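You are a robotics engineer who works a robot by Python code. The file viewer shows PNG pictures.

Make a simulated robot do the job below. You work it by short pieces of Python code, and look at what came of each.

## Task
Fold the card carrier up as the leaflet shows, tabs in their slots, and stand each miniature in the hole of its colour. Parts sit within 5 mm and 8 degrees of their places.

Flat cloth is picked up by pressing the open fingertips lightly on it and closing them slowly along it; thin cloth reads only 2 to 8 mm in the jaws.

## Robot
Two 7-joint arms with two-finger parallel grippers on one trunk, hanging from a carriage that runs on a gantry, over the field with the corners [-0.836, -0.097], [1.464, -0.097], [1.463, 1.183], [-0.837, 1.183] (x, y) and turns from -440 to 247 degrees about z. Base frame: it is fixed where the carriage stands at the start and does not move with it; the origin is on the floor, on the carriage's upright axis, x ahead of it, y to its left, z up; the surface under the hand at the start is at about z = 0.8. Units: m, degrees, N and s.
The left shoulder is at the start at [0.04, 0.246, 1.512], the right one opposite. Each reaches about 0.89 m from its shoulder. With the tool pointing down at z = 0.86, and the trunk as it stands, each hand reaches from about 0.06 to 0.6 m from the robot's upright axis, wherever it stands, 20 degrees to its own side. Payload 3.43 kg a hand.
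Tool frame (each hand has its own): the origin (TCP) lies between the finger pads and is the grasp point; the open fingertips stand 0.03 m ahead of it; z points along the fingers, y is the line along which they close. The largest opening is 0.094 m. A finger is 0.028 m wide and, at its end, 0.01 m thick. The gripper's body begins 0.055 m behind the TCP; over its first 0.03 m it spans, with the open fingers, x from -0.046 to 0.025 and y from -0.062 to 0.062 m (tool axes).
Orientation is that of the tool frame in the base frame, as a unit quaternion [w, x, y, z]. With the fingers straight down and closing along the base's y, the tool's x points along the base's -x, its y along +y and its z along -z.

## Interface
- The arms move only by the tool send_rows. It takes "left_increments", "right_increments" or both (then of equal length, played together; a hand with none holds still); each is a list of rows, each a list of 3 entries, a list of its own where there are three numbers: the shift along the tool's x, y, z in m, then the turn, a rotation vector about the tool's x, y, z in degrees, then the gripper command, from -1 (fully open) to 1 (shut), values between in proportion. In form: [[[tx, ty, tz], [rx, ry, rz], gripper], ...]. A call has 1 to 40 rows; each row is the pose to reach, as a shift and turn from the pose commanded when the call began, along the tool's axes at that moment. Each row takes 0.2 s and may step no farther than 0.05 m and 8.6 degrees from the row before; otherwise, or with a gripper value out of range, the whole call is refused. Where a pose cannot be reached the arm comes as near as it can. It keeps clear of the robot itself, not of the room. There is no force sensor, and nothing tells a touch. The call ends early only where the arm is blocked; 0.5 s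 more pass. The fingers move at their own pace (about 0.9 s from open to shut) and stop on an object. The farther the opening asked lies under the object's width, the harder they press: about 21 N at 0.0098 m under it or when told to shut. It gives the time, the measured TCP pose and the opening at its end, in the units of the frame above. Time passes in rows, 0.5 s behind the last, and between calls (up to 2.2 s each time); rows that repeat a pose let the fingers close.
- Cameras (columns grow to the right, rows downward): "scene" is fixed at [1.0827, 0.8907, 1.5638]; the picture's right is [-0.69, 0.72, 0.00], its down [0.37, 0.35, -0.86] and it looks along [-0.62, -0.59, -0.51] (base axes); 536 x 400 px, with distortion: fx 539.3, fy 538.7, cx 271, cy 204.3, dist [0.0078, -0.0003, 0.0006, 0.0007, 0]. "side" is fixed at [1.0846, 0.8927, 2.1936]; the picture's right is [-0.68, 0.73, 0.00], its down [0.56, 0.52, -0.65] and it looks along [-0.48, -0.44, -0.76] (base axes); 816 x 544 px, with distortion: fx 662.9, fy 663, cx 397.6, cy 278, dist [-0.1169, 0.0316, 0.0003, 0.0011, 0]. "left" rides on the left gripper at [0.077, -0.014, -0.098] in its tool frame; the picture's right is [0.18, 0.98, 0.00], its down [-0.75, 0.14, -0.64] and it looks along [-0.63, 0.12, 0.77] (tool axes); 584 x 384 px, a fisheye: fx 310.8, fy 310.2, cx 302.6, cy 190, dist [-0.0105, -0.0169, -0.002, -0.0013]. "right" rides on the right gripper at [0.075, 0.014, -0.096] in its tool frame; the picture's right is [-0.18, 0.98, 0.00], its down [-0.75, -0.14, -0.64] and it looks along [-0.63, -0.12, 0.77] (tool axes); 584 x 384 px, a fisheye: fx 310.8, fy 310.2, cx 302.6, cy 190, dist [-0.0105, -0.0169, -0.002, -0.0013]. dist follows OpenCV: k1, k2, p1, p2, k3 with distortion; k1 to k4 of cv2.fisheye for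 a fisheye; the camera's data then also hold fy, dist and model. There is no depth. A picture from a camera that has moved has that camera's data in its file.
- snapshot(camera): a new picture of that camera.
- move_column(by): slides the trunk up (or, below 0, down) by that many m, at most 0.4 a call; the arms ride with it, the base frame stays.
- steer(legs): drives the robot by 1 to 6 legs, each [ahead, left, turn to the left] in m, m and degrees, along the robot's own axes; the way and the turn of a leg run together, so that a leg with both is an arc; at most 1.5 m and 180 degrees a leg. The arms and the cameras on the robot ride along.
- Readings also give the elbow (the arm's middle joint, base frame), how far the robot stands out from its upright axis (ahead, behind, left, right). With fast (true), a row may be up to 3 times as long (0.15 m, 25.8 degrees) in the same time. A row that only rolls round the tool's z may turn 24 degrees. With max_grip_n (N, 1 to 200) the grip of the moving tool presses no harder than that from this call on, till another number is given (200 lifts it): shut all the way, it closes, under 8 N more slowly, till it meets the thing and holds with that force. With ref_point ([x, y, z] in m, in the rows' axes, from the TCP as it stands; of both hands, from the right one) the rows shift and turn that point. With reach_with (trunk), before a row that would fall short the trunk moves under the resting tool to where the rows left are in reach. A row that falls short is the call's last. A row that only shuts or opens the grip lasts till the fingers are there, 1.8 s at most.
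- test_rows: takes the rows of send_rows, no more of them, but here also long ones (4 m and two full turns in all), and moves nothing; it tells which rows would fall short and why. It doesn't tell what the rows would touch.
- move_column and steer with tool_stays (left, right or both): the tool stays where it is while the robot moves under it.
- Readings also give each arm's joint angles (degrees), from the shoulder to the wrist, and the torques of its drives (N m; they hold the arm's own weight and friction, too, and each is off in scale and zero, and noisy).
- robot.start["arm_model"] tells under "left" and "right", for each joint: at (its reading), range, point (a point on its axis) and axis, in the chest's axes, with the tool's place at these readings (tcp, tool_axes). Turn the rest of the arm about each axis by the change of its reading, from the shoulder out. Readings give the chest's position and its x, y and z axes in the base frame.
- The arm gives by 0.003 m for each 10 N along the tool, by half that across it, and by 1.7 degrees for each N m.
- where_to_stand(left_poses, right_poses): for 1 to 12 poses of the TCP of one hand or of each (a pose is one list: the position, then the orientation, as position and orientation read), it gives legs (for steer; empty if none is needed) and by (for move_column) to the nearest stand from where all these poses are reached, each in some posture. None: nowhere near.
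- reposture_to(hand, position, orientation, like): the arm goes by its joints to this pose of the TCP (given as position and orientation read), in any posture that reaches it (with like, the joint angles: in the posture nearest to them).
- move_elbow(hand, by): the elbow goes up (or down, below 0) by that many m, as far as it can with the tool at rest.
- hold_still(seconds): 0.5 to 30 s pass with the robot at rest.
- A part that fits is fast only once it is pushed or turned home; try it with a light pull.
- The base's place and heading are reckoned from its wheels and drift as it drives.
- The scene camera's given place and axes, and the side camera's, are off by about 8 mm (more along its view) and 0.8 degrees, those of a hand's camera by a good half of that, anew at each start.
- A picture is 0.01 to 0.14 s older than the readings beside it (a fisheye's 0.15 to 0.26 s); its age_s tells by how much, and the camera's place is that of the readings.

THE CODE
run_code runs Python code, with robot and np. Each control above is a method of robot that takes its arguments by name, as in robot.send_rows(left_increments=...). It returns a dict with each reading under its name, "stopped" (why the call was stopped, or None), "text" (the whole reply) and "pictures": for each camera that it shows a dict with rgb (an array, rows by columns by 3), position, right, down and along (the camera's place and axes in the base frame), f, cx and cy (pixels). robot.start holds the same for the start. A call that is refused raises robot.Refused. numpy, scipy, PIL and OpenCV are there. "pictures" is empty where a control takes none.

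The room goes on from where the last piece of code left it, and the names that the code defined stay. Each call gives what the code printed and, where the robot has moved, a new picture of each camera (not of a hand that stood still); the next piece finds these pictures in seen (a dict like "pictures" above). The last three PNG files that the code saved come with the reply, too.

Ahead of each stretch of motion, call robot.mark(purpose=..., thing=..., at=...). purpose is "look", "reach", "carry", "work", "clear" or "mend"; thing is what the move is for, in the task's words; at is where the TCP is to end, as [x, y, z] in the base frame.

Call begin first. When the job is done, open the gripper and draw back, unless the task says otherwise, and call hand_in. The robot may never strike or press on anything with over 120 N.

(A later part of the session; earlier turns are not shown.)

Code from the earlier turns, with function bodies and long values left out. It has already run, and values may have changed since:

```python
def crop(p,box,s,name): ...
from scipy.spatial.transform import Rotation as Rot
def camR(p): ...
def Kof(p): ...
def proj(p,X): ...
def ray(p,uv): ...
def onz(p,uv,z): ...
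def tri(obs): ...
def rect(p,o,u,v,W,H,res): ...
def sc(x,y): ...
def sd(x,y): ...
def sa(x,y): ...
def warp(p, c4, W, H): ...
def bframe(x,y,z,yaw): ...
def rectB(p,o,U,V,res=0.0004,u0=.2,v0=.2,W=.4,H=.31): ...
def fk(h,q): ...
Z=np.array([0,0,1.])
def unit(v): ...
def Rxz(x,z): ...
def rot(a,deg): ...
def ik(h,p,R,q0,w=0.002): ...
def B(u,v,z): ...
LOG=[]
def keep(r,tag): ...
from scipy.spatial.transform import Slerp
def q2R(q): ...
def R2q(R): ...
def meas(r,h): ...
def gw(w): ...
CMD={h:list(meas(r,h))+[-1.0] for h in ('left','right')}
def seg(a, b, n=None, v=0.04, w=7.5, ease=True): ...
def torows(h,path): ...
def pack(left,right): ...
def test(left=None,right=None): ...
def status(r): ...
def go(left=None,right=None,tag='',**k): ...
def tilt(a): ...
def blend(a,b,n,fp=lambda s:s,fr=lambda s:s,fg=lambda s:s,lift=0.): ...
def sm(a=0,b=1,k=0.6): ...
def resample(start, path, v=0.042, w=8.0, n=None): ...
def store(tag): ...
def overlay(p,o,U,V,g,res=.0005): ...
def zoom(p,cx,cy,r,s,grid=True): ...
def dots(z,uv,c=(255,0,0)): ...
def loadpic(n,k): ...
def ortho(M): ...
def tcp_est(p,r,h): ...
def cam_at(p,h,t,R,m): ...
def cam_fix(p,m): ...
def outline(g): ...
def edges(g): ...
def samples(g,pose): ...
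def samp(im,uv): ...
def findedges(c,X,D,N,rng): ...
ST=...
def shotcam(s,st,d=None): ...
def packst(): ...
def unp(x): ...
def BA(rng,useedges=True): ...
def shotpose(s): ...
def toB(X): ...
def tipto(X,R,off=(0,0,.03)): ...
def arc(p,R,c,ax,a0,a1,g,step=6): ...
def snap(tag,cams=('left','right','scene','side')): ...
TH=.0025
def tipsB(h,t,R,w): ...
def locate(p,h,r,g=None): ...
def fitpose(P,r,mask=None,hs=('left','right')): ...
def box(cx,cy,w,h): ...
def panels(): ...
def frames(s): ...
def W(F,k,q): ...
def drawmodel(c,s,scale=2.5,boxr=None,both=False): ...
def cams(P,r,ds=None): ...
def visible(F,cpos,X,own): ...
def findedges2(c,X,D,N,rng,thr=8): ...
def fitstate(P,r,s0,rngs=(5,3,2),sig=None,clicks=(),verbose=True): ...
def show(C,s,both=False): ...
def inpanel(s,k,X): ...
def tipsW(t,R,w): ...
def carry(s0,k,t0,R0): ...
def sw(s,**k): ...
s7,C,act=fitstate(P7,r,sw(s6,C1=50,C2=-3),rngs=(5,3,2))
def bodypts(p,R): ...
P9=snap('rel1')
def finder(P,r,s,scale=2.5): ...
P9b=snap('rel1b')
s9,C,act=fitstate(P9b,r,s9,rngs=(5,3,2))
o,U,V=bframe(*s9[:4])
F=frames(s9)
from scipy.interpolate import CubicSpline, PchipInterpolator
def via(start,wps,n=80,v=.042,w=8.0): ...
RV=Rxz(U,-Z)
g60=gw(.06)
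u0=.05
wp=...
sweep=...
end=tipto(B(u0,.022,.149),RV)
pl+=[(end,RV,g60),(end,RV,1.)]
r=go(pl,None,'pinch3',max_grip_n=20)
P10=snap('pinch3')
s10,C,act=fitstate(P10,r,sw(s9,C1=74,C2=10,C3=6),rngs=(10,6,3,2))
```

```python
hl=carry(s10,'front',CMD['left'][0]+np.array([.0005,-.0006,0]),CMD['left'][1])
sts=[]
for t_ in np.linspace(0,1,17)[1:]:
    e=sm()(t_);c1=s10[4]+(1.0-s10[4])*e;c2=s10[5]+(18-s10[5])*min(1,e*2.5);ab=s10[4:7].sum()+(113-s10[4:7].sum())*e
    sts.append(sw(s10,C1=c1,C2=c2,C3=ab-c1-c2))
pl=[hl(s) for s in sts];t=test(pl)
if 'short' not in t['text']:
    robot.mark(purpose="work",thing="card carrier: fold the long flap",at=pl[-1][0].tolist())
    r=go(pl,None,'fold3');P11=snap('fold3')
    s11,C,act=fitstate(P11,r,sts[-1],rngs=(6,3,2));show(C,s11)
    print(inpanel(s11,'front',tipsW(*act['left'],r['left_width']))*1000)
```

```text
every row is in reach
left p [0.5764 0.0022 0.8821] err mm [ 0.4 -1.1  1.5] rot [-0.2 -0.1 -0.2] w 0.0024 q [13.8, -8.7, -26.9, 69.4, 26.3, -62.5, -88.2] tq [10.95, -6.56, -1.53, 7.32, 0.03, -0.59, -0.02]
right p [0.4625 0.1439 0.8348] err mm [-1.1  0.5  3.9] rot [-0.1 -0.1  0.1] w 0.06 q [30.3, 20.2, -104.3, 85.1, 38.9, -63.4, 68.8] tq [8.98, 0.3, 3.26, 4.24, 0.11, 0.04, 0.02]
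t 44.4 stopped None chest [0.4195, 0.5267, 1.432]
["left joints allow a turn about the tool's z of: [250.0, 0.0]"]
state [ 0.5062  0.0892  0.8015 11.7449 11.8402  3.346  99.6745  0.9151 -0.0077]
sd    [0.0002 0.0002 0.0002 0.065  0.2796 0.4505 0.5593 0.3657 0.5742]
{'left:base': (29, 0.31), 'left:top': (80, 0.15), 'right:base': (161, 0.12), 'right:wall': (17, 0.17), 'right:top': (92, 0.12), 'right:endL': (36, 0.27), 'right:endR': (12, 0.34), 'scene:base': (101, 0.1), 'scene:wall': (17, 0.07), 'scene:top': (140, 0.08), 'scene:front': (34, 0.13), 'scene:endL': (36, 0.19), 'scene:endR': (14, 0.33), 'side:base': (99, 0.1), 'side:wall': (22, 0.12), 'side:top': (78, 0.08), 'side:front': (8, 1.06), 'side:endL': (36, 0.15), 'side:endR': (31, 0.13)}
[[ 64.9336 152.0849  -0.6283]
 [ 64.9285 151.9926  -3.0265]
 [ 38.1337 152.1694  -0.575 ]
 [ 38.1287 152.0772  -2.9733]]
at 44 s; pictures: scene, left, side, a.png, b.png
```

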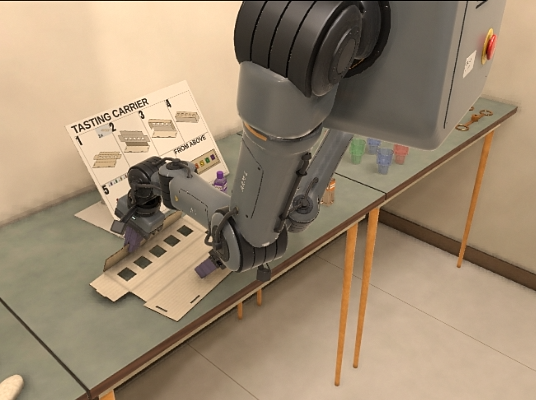

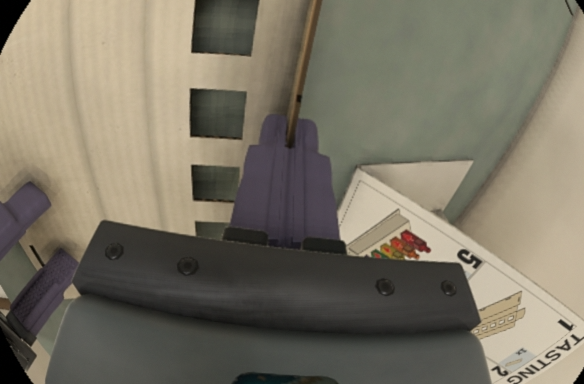

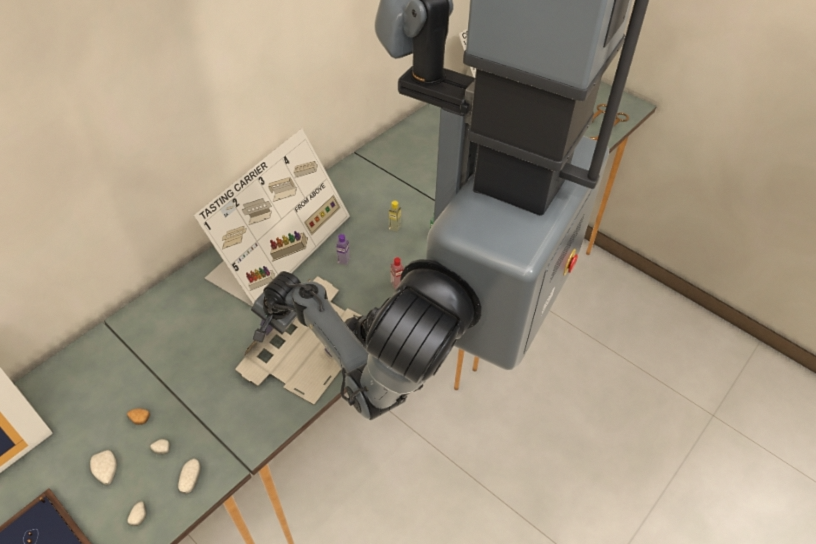

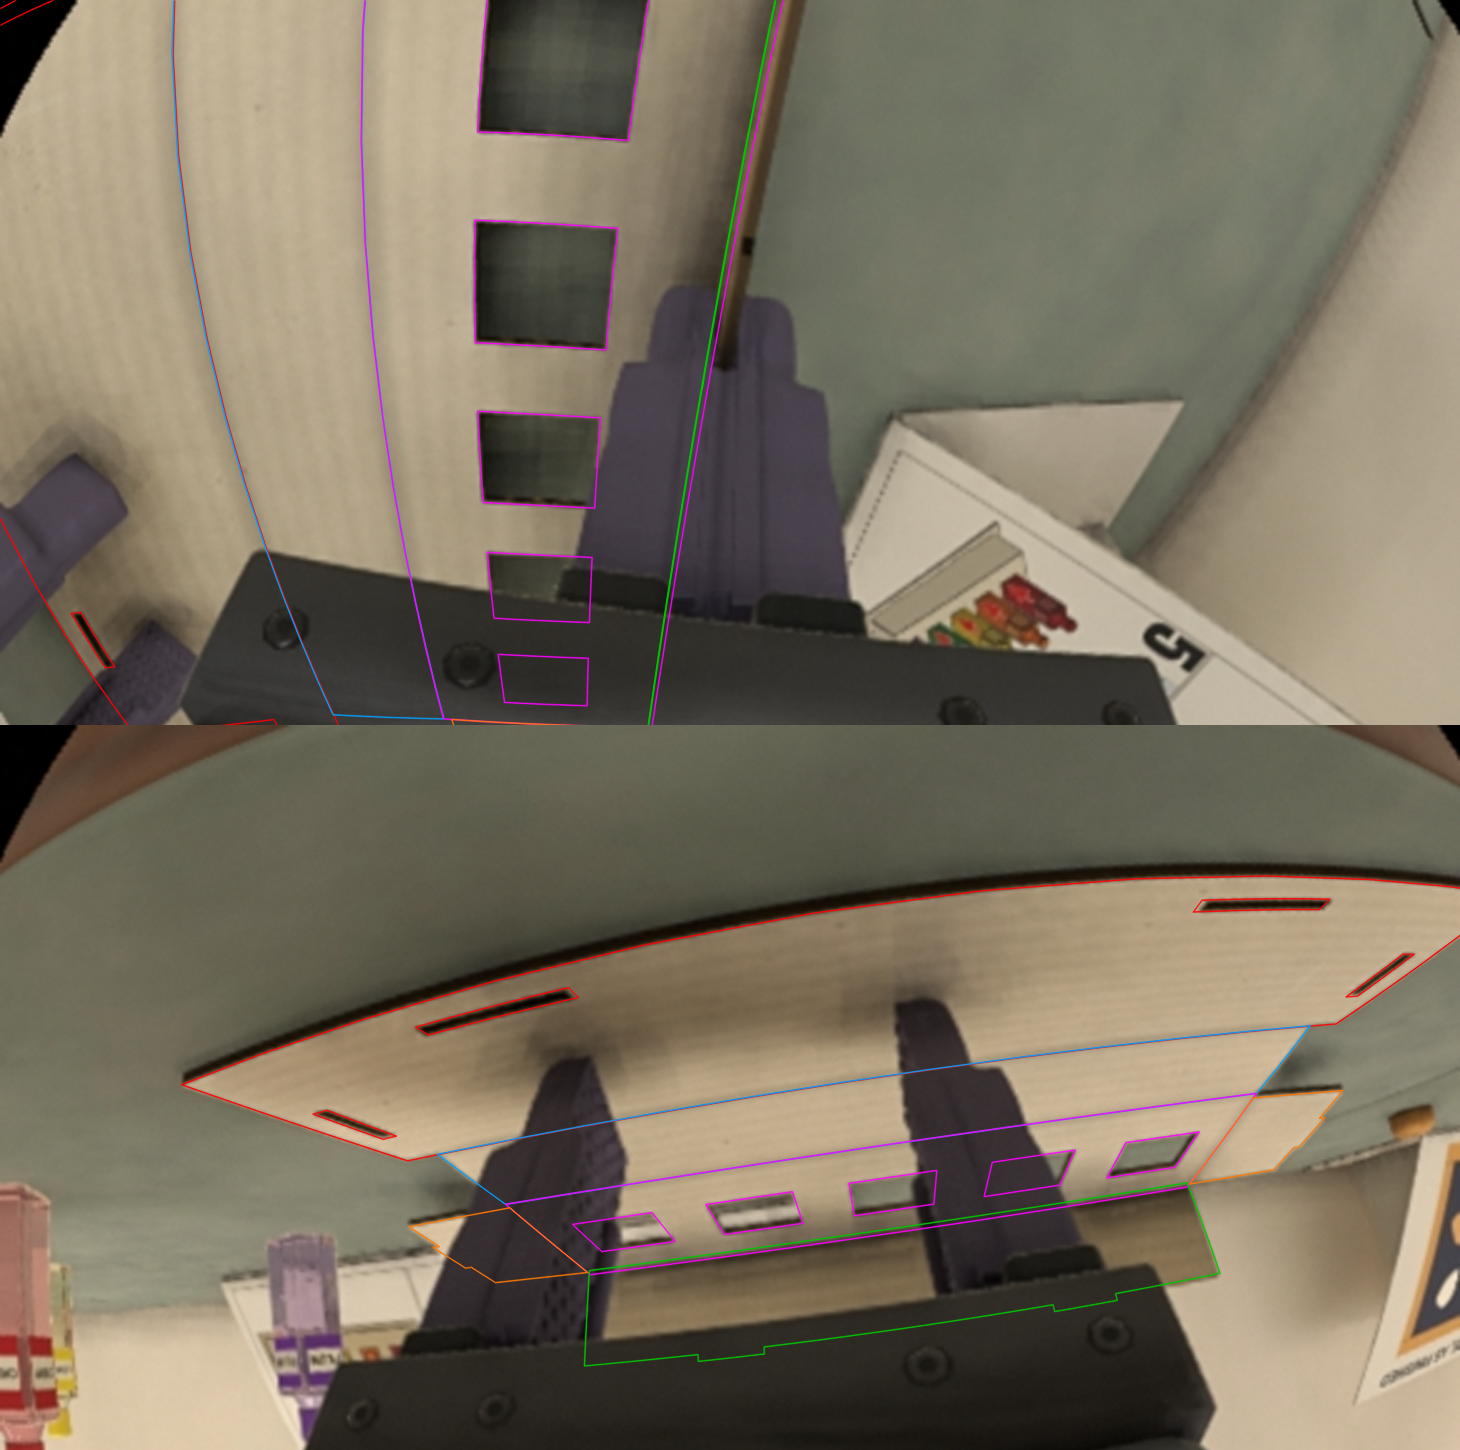

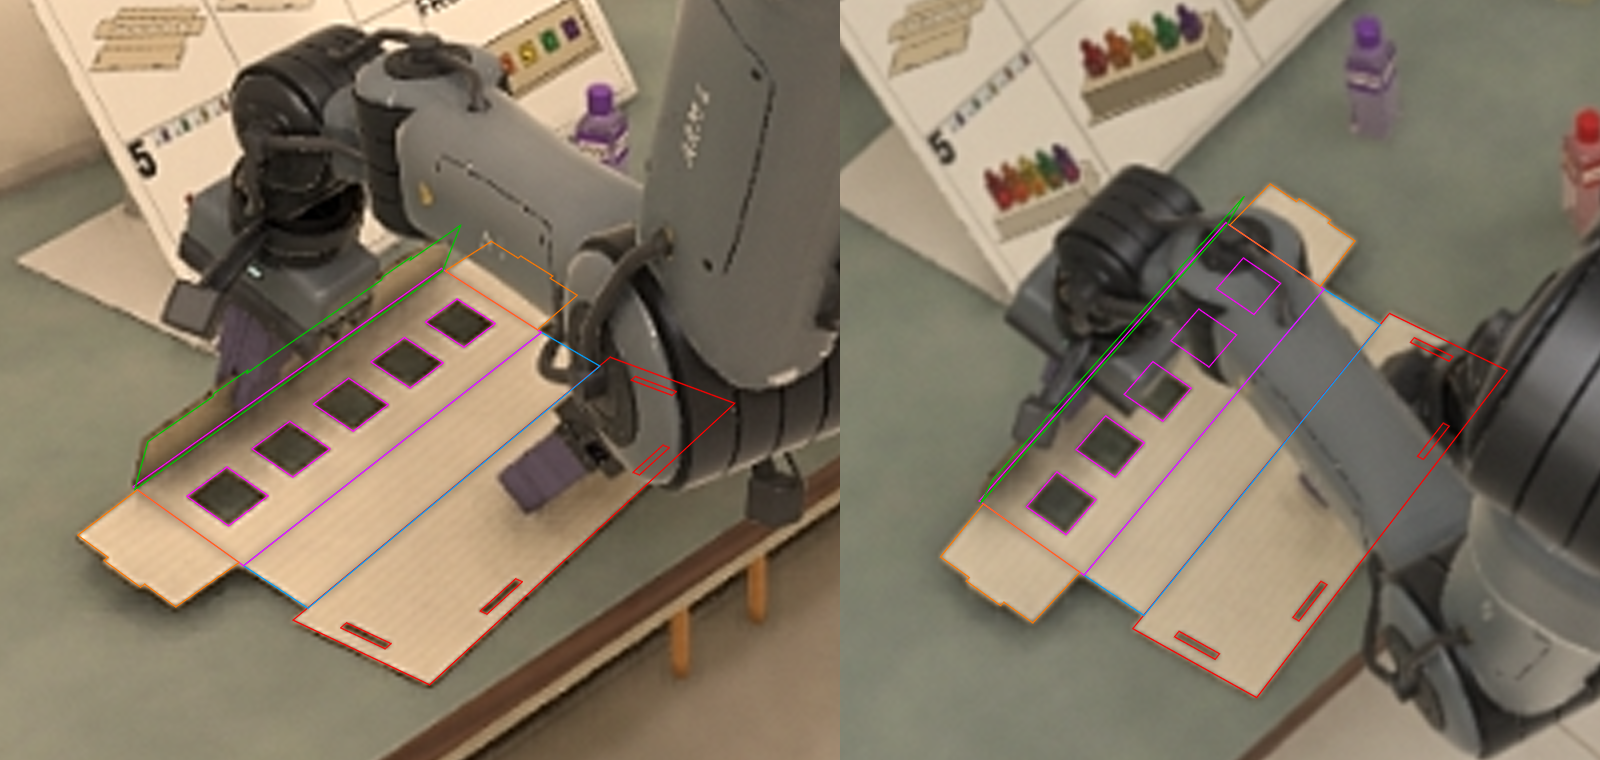

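```python
TZ=.0312
hl=carry(s11,'front',act['left'][0]-np.array([0,-.0005,.0007]),CMD['left'][1])
pl=[hl(sw(s11,C1=a,C2=b,C3=c)) for a,b,c in [(9,2.5,104),(4.5,1.2,111),(1.2,.3,116),(.4,0,117)]]
g30=gw(.03);pl+=[(pl[-1][0],pl[-1][1],g30)]
def pressA(s,k,q,R,w,sgn=1):
    X=W(frames(s),k,q)[0];return (X-R@np.array([0,sgn*w/2,TZ]),R,gw(w))
s11f=sw(s11,C1=0,C2=0);s11f[2]=.8021
pl+=[pressA(sw(s11f,C3=a),'front',[.0515,.125+.027,-TH],Rxz(U,tilt(tt)),.03) for a,tt in [(105,21),(120,15),(130,9),(139,4),(146,0),(151,0),(152,0)]]
print(np.round([toB(p+R@np.array([0,.015,TZ]))*1000 for p,R,g in pl]))
t=test(pl)
if 'short' not in t['text']:
    robot.mark(purpose="work",thing="card carrier: crease the long flap",at=pl[-1][0].tolist())
    r=go(pl,None,'press3');P12=snap('press3')
    s12,C,act=fitstate(P12,r,sw(s11f,C3=152),rngs=(6,3,2));show(C,s12)
    print(inpanel(s12,'front',tipsW(*act['left'],r['left_width']))*1000)
```

```text
[[ 51. 126.  50.]
 [ 51. 127.  39.]
 [ 51. 127.  30.]
 [ 51. 127.  28.]
 [ 51. 127.  28.]
 [ 51. 120.  25.]
 [ 51. 113.  23.]
 [ 51. 109.  20.]
 [ 51. 106.  17.]
 [ 51. 104.  15.]
 [ 51. 102.  13.]
 [ 51. 102.  13.]]
every row is in reach
left p [0.5735 0.0148 0.8478] err mm [-0.8  0.   2. ] rot [ 0.1 -0.1 -0.1] w 0.0307 q [26.0, -12.4, -18.4, 48.3, 11.7, -76.6, -79.7] tq [13.9, -5.43, -0.45, 7.31, 0.09, -0.36, 0.01]
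right p [0.4625 0.144  0.8348] err mm [-1.1  0.6  3.9] rot [-0.  -0.1  0.2] w 0.06 q [30.3, 20.2, -104.3, 85.1, 38.9, -63.3, 68.8] tq [9.31, 0.98, 2.84, 3.45, 0.21, -0.11, -0.02]
t 47.3 stopped None chest [0.4193, 0.5269, 1.432]
["left joints allow a turn about the tool's z of: [240.0, -10.0]"]
state [  0.5065   0.0898   0.8021  11.84    -0.5637   0.6408 147.0029   0.993   -0.0136]
sd    [0.0002 0.0002 0.0002 0.0584 0.2698 0.4322 0.3575 0.3224 0.3988]
{'left:base': (67, 0.08), 'left:top': (24, 0.82), 'left:front': (33, 0.13), 'right:base': (160, 0.1), 'right:wall': (18, 0.22), 'right:top': (71, 0.18), 'right:endL': (35, 0.22), 'right:endR': (18, 0.23), 'scene:base': (132, 0.05), 'scene:wall': (22, 0.09), 'scene:top': (118, 0.09), 'scene:front': (66, 0.09), 'scene:endL': (36, 0.08), 'scene:endR': (14, 0.12), 'side:base': (89, 0.07), 'side:wall': (22, 0.09), 'side:top': (56, 0.1), 'side:front': (37, 0.22), 'side:endL': (36, 0.07), 'side:endR': (36, 0.05)}
[[ 63.7453 178.2976  13.4179]
 [ 63.6619 152.5385  -3.284 ]
 [ 36.9454 178.349   13.4724]
 [ 36.862  152.5899  -3.2294]]
at 47 s; pictures: scene, left, side, a.png, b.png
```

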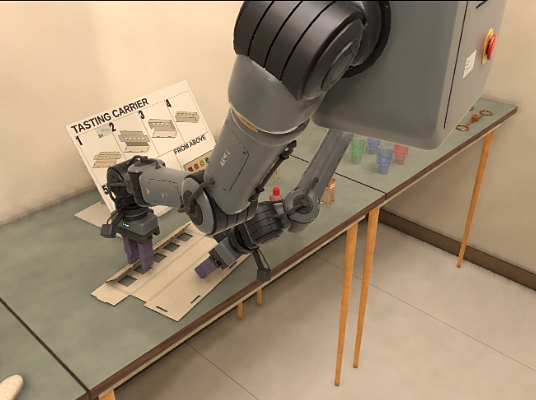

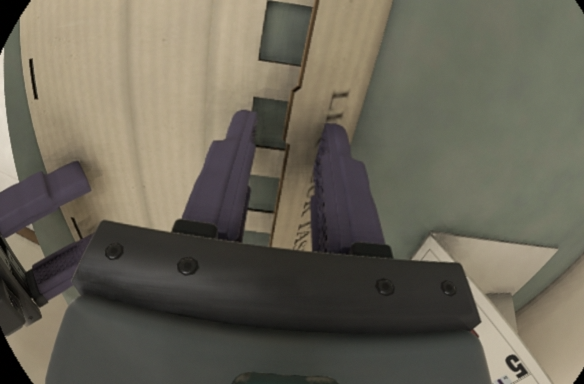

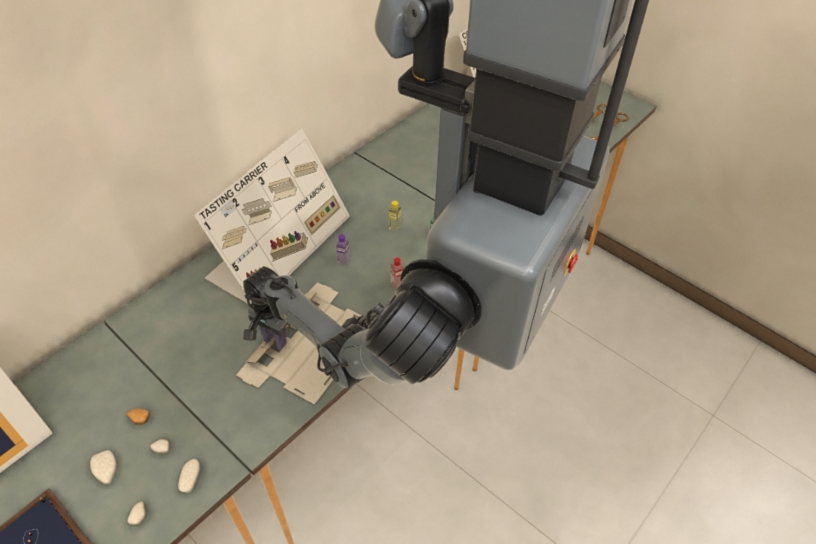

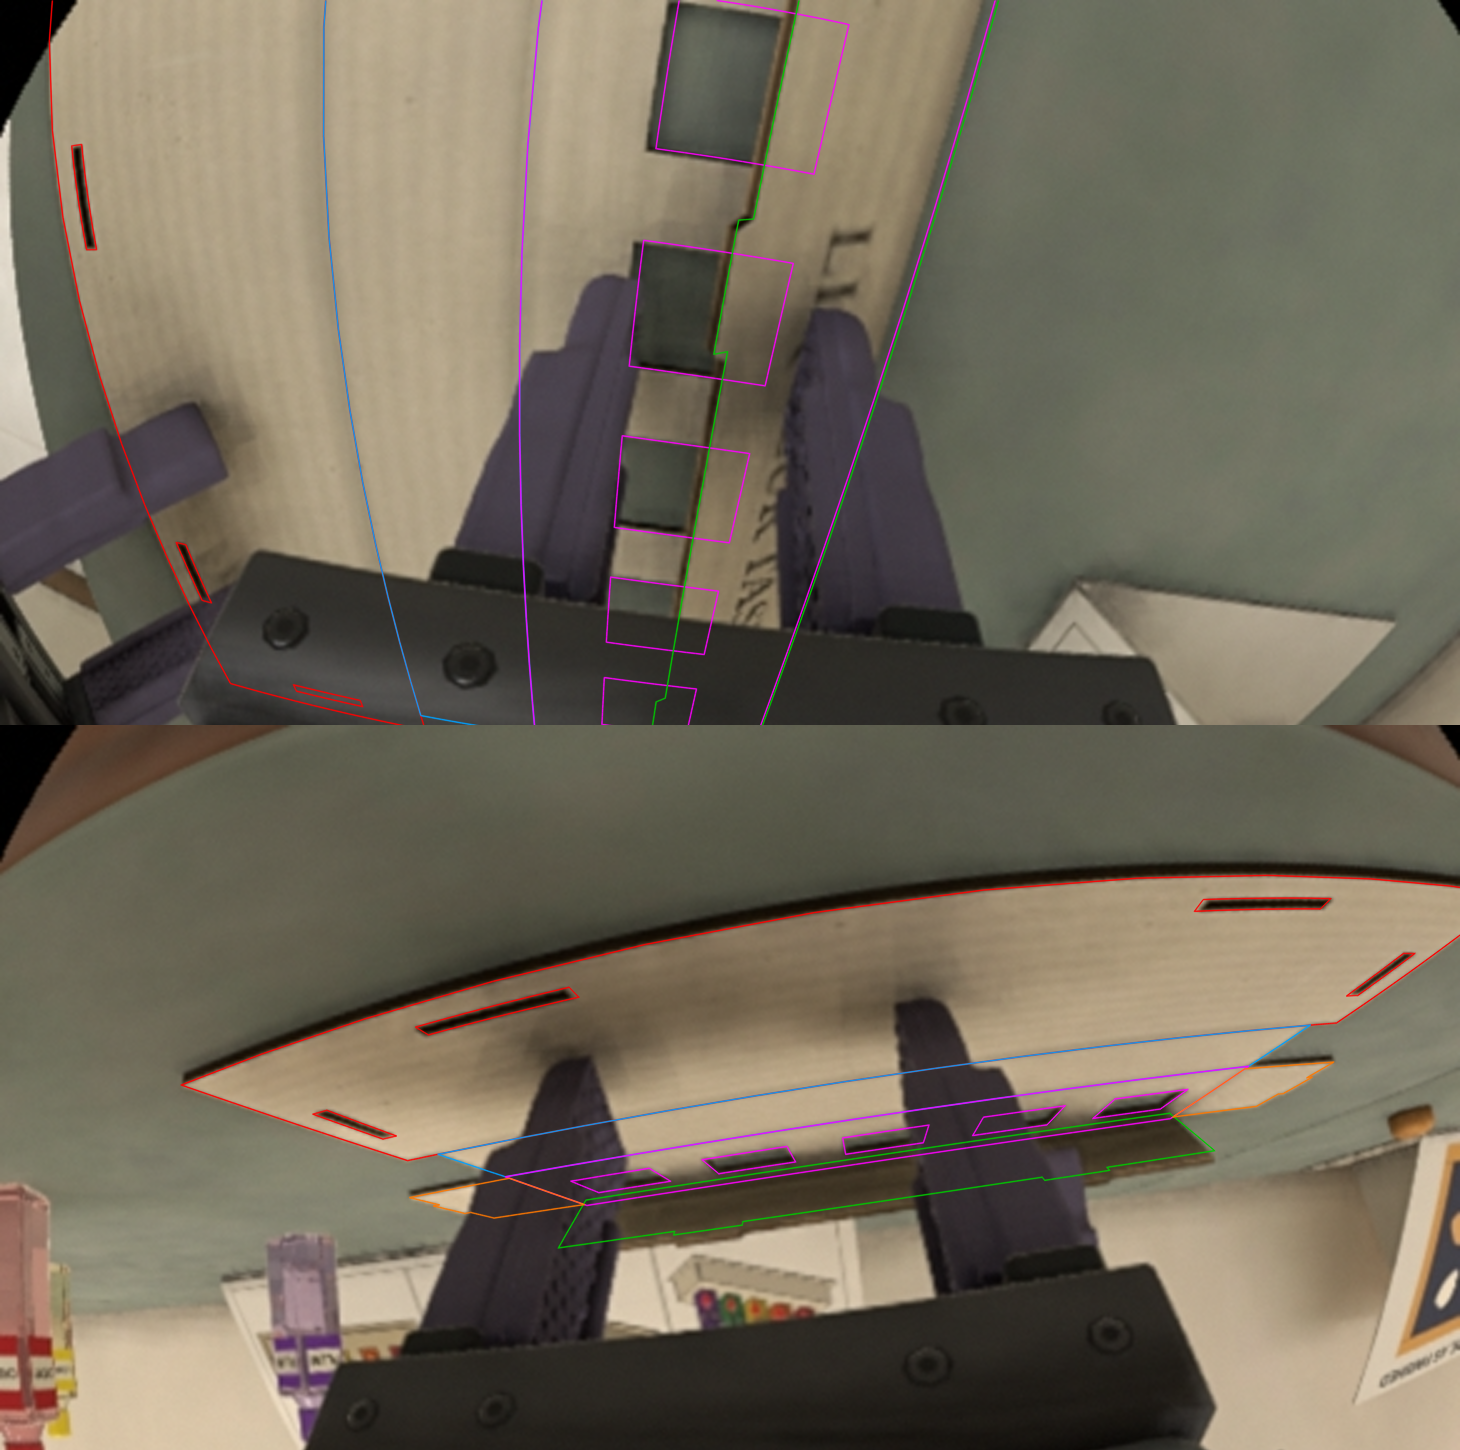

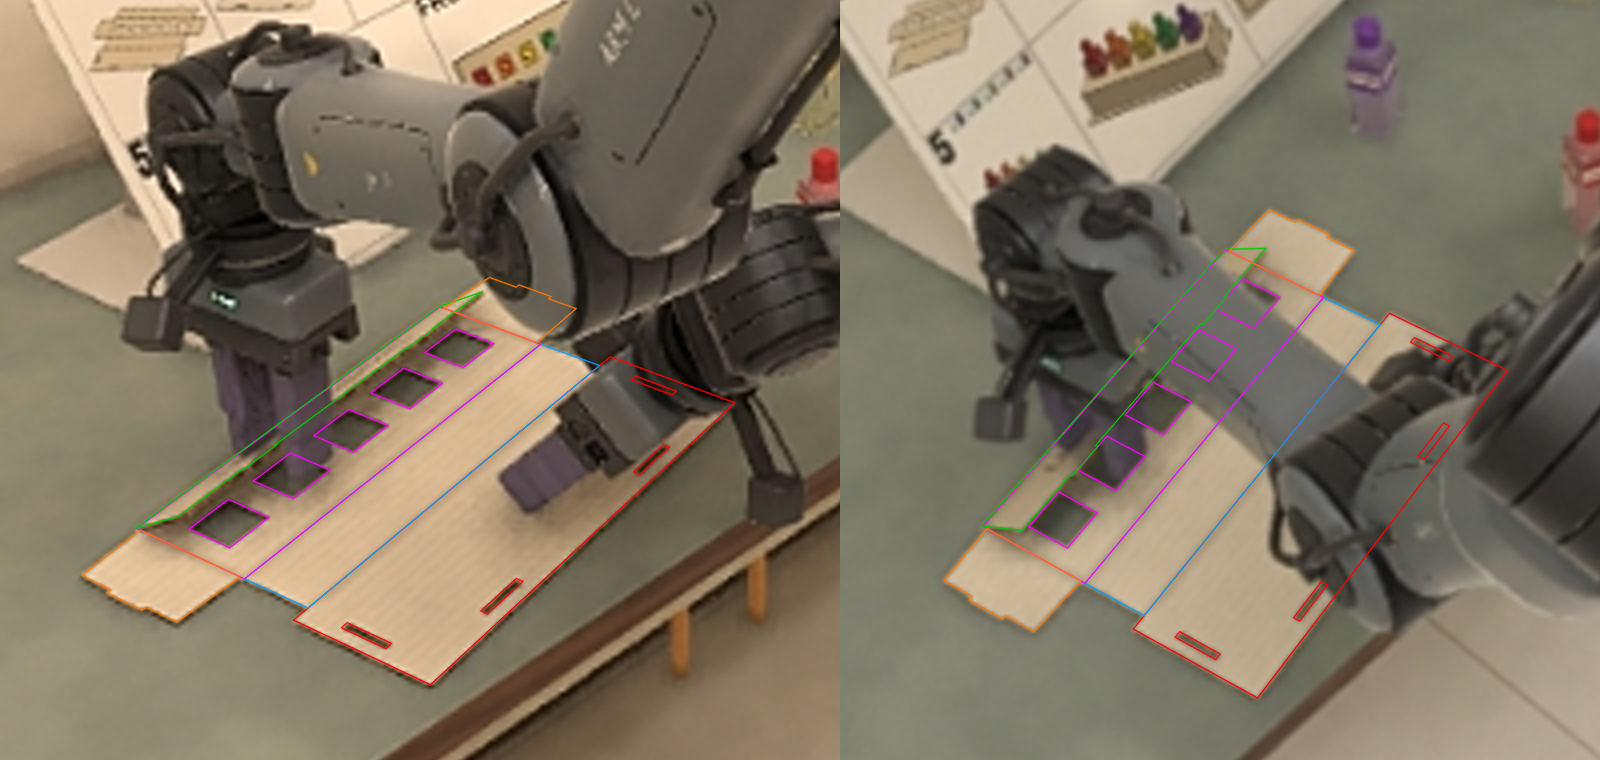

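```python
ST['pose']=s12[:4].copy();o,U,V=bframe(*s12[:4]);RV=Rxz(U,-Z)
pl=[pressA(sw(s12,C1=a,C2=0,C3=c),'front',[.0505,.125+.0275,-TH],RV,.03) for a,c in [(0,140),(2,128),(9,116),(19,104),(29,91),(38,76),(42,58)]]
pl+=via(pl[-1],[(tipto(B(.055,.088,.145),RV),RV,g30),(tipto(B(.13,.07,.165),RV),RV,g30)])
robot.mark(purpose="clear",thing="card carrier's long flap",at=pl[-1][0].tolist())
r=go(pl,None,'rel3');P13=snap('rel3')
C=finder(P13,r,sw(s12,C1=41,C2=0,C3=82))
```

```text
left p [0.6463 0.0472 0.9976] err mm [-1.7 -0.7  0.5] rot [ 0.1 -0.1 -0.4] w 0.0306 q [18.1, -2.7, -17.7, 87.6, 10.8, -106.0, -83.1] tq [15.4, -2.78, 0.15, 8.61, 0.03, -0.07, 0.03]
right p [0.4631 0.1436 0.8344] err mm [-0.5  0.2  3.5] rot [-0.2 -0.1  0.2] w 0.06 q [30.3, 20.2, -104.4, 85.0, 39.0, -63.3, 68.7] tq [8.58, 0.62, 2.75, 3.87, 0.15, -0.14, 0.01]
t 50.0 stopped None chest [0.4193, 0.5272, 1.432]
["left joints allow a turn about the tool's z of: [120.0, -50.0]"]
at 50 s; pictures: scene, left, side, a.png, b.png
```

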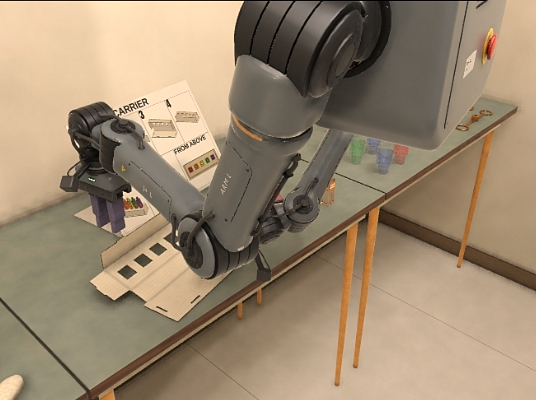

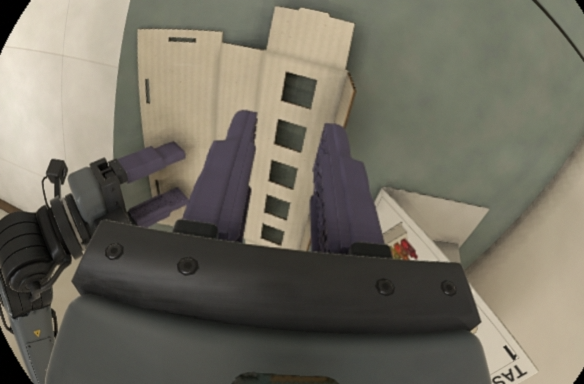

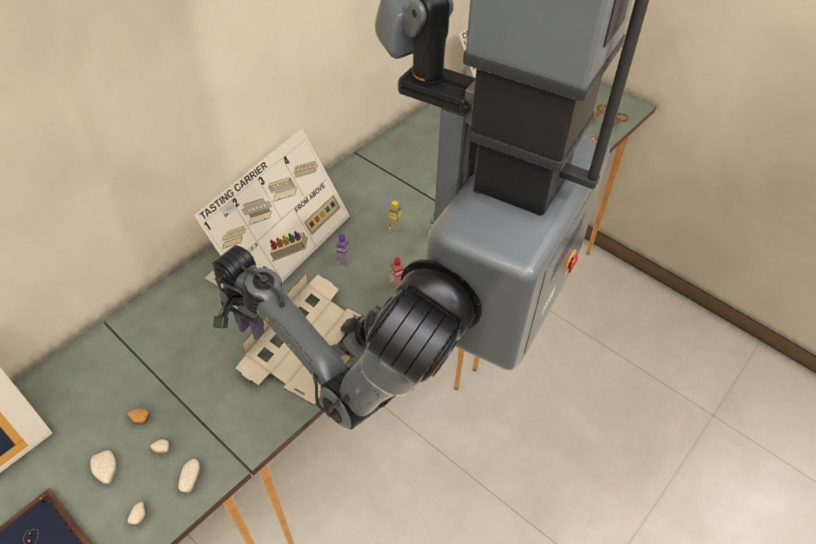

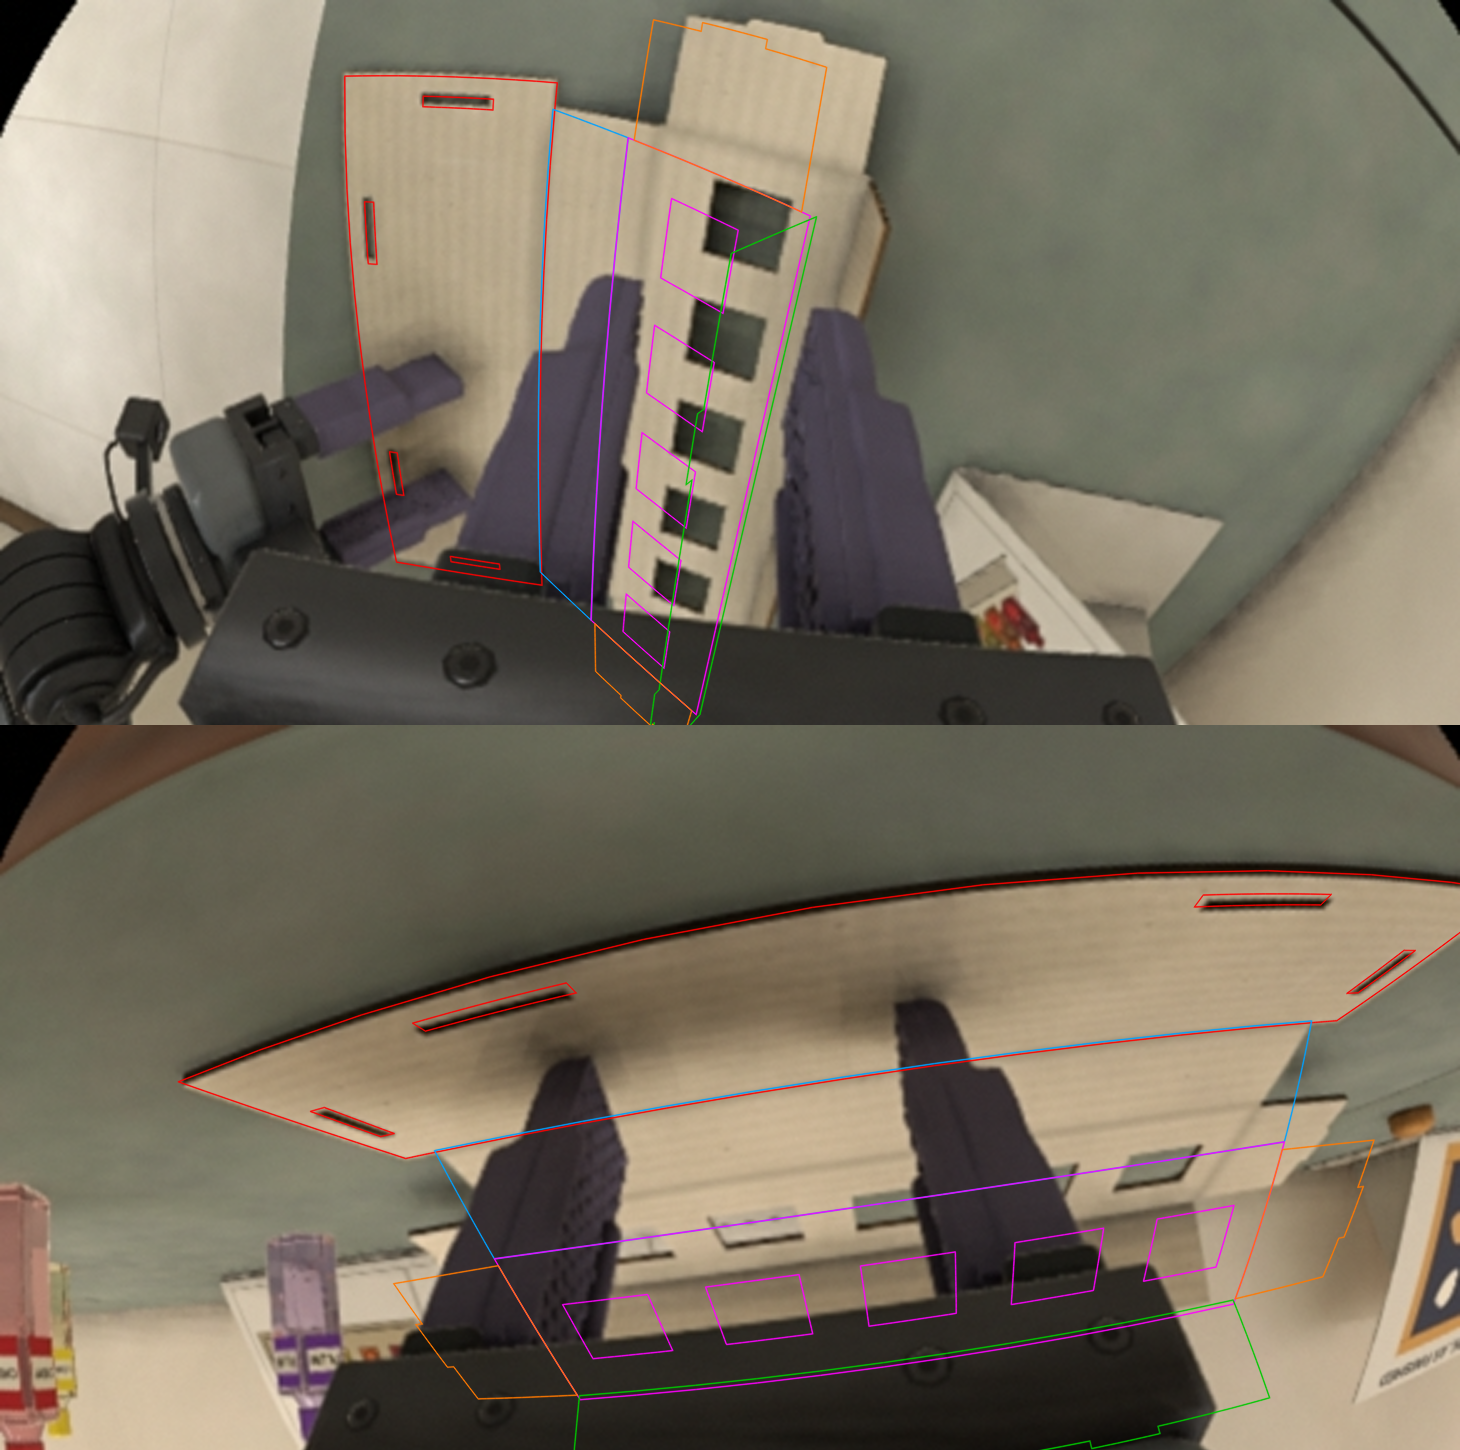

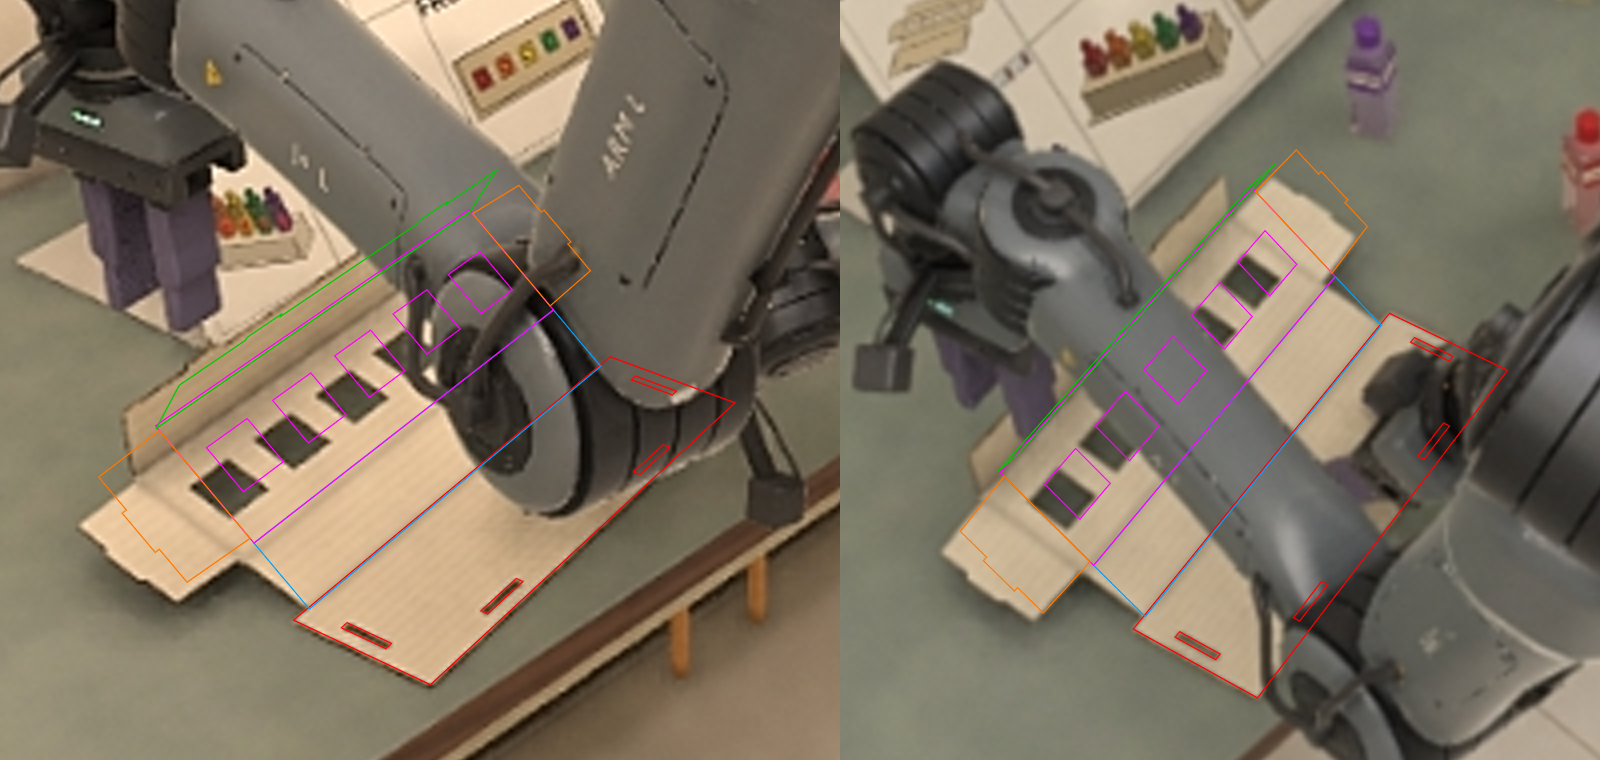

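```python
P13=snap('rel3')
s13,C,act=fitstate(P13,r,sw(s12,C1=18,C2=0,C3=60),rngs=(8,5,3,2));show(C,s13)
```

```text
state [ 0.5064  0.0899  0.802  11.8279 17.4194  0.4356 73.7575  1.0851 -0.1591]
sd    [0.0002 0.0002 0.0002 0.0589 0.2795 0.4485 0.3726 0.343  0.5594]
{'left:base': (115, 0.09), 'left:wall': (11, 0.08), 'left:top': (140, 0.18), 'left:front': (20, 0.2), 'left:endL': (36, 0.11), 'left:endR': (1, 0.37), 'right:base': (160, 0.09), 'right:wall': (17, 0.11), 'right:top': (86, 0.11), 'right:endL': (35, 0.19), 'right:endR': (11, 0.23), 'scene:base': (111, 0.09), 'scene:wall': (11, 0.16), 'scene:top': (107, 0.07), 'scene:front': (54, 0.42), 'scene:endL': (36, 0.11), 'side:base': (65, 0.11), 'side:wall': (22, 0.14), 'side:top': (89, 0.11), 'side:front': (49, 0.08), 'side:endL': (36, 0.16), 'side:endR': (36, 0.11)}
at 50 s; pictures: a.png, b.png
```

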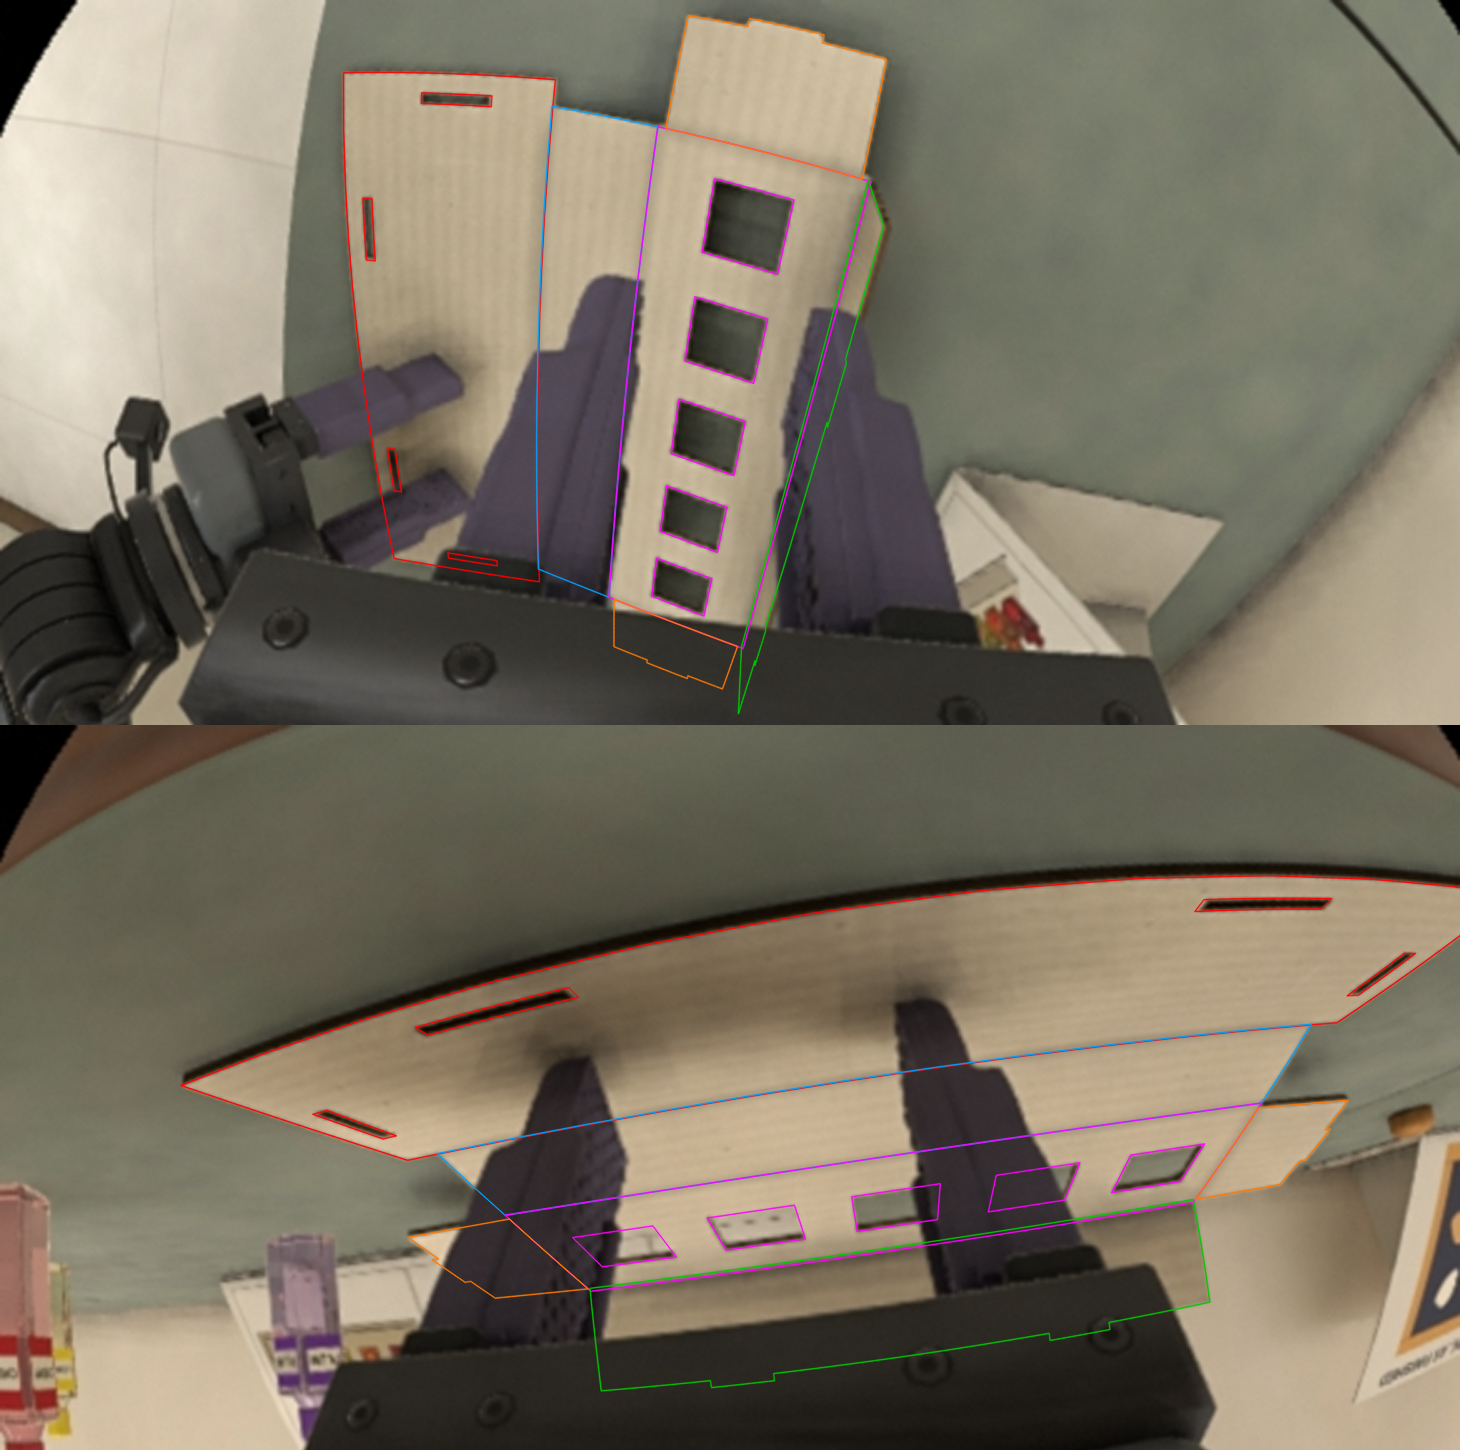

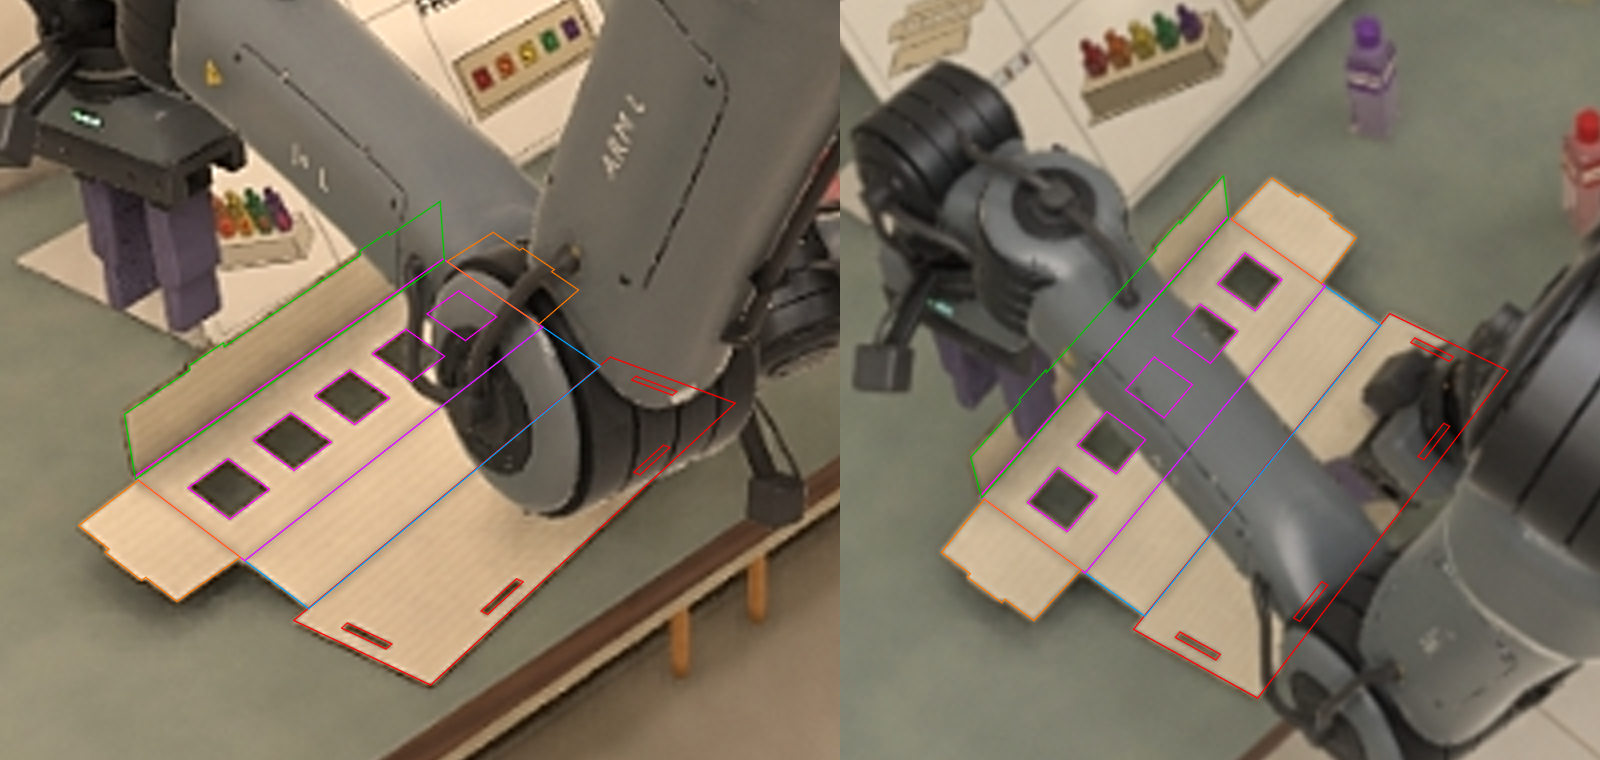

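```python
ST['pose']=s13[:4].copy();o,U,V=bframe(*s13[:4]);RV=Rxz(U,-Z)
rq=[.06,.125+.033,-TH]
p0=pressA(s13,'front',rq,RV,.03)
pl=via(CMD['left'],[(p0[0]+V*.008+Z*.035+U*.012,RV,g30),(p0[0]+V*.005+Z*.002,RV,g30)])
pl+=[pressA(sw(s13,C1=a,C2=0,C3=c),'front',rq,RV,.03) for a,c in [(13,84),(7,99),(2,114),(0,128),(0,142),(0,154),(0,163),(0,168),(0,170)]]
robot.mark(purpose="work",thing="card carrier: crease the long flap",at=pl[-1][0].tolist())
r=go(pl,None,'press3b');P14=snap('press3b')
s14,C,act=fitstate(P14,r,sw(s13,C1=0,C2=0,C3=166),rngs=(6,3,2),sig=[.01,.01,.0003,3,.3,.3,15,15,15]);show(C,s14)
print(inpanel(s14,'front',tipsW(*act['left'],r['left_width']))*1000,(act['left'][0]-CMD['left'][0])*1000)
```

```text
left p [0.5813 0.0269 0.8409] err mm [0.2 0.7 2. ] rot [ 0.1 -0.1 -0.2] w 0.0306 q [23.3, -11.6, -18.5, 51.5, 13.2, -77.0, -81.6] tq [14.93, -5.04, -0.04, 7.21, 0.04, -0.05, -0.07]
right p [0.4631 0.1435 0.8344] err mm [-0.5  0.1  3.5] rot [-0.  -0.1  0.2] w 0.06 q [30.3, 20.2, -104.3, 85.1, 38.9, -63.4, 68.7] tq [9.23, 1.07, 2.66, 3.46, 0.19, -0.08, 0.0]
t 53.0 stopped None chest [0.4193, 0.527, 1.4318]
["left joints allow a turn about the tool's z of: [240.0, 0.0]"]
state [  0.5064   0.0897   0.8019  11.8387  -0.2333   0.1323 167.7758   0.9505  -0.0533]
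sd    [0.0002 0.0002 0.0002 0.0588 0.1567 0.2312 0.3214 0.3374 0.4113]
{'left:base': (62, 0.08), 'left:top': (36, 0.15), 'left:front': (43, 0.13), 'left:endL': (2, 0.13), 'right:base': (160, 0.09), 'right:wall': (18, 0.17), 'right:top': (58, 0.21), 'right:endL': (33, 0.17), 'right:endR': (18, 0.36), 'scene:base': (134, 0.05), 'scene:wall': (11, 0.08), 'scene:top': (70, 0.09), 'scene:front': (61, 0.1), 'scene:endL': (36, 0.07), 'scene:endR': (9, 0.06), 'side:base': (89, 0.08), 'side:wall': (22, 0.08), 'side:top': (34, 0.08), 'side:front': (35, 0.2), 'side:endL': (36, 0.06), 'side:endR': (36, 0.03)}
[[ 73.8147 188.9303   1.7173]
 [ 73.7303 159.0318  -4.7964]
 [ 47.0148 188.9973   1.7572]
 [ 46.9304 159.0988  -4.7565]] [0.1709 0.319  2.1653]
at 53 s; pictures: scene, left, side, a.png, b.png
```

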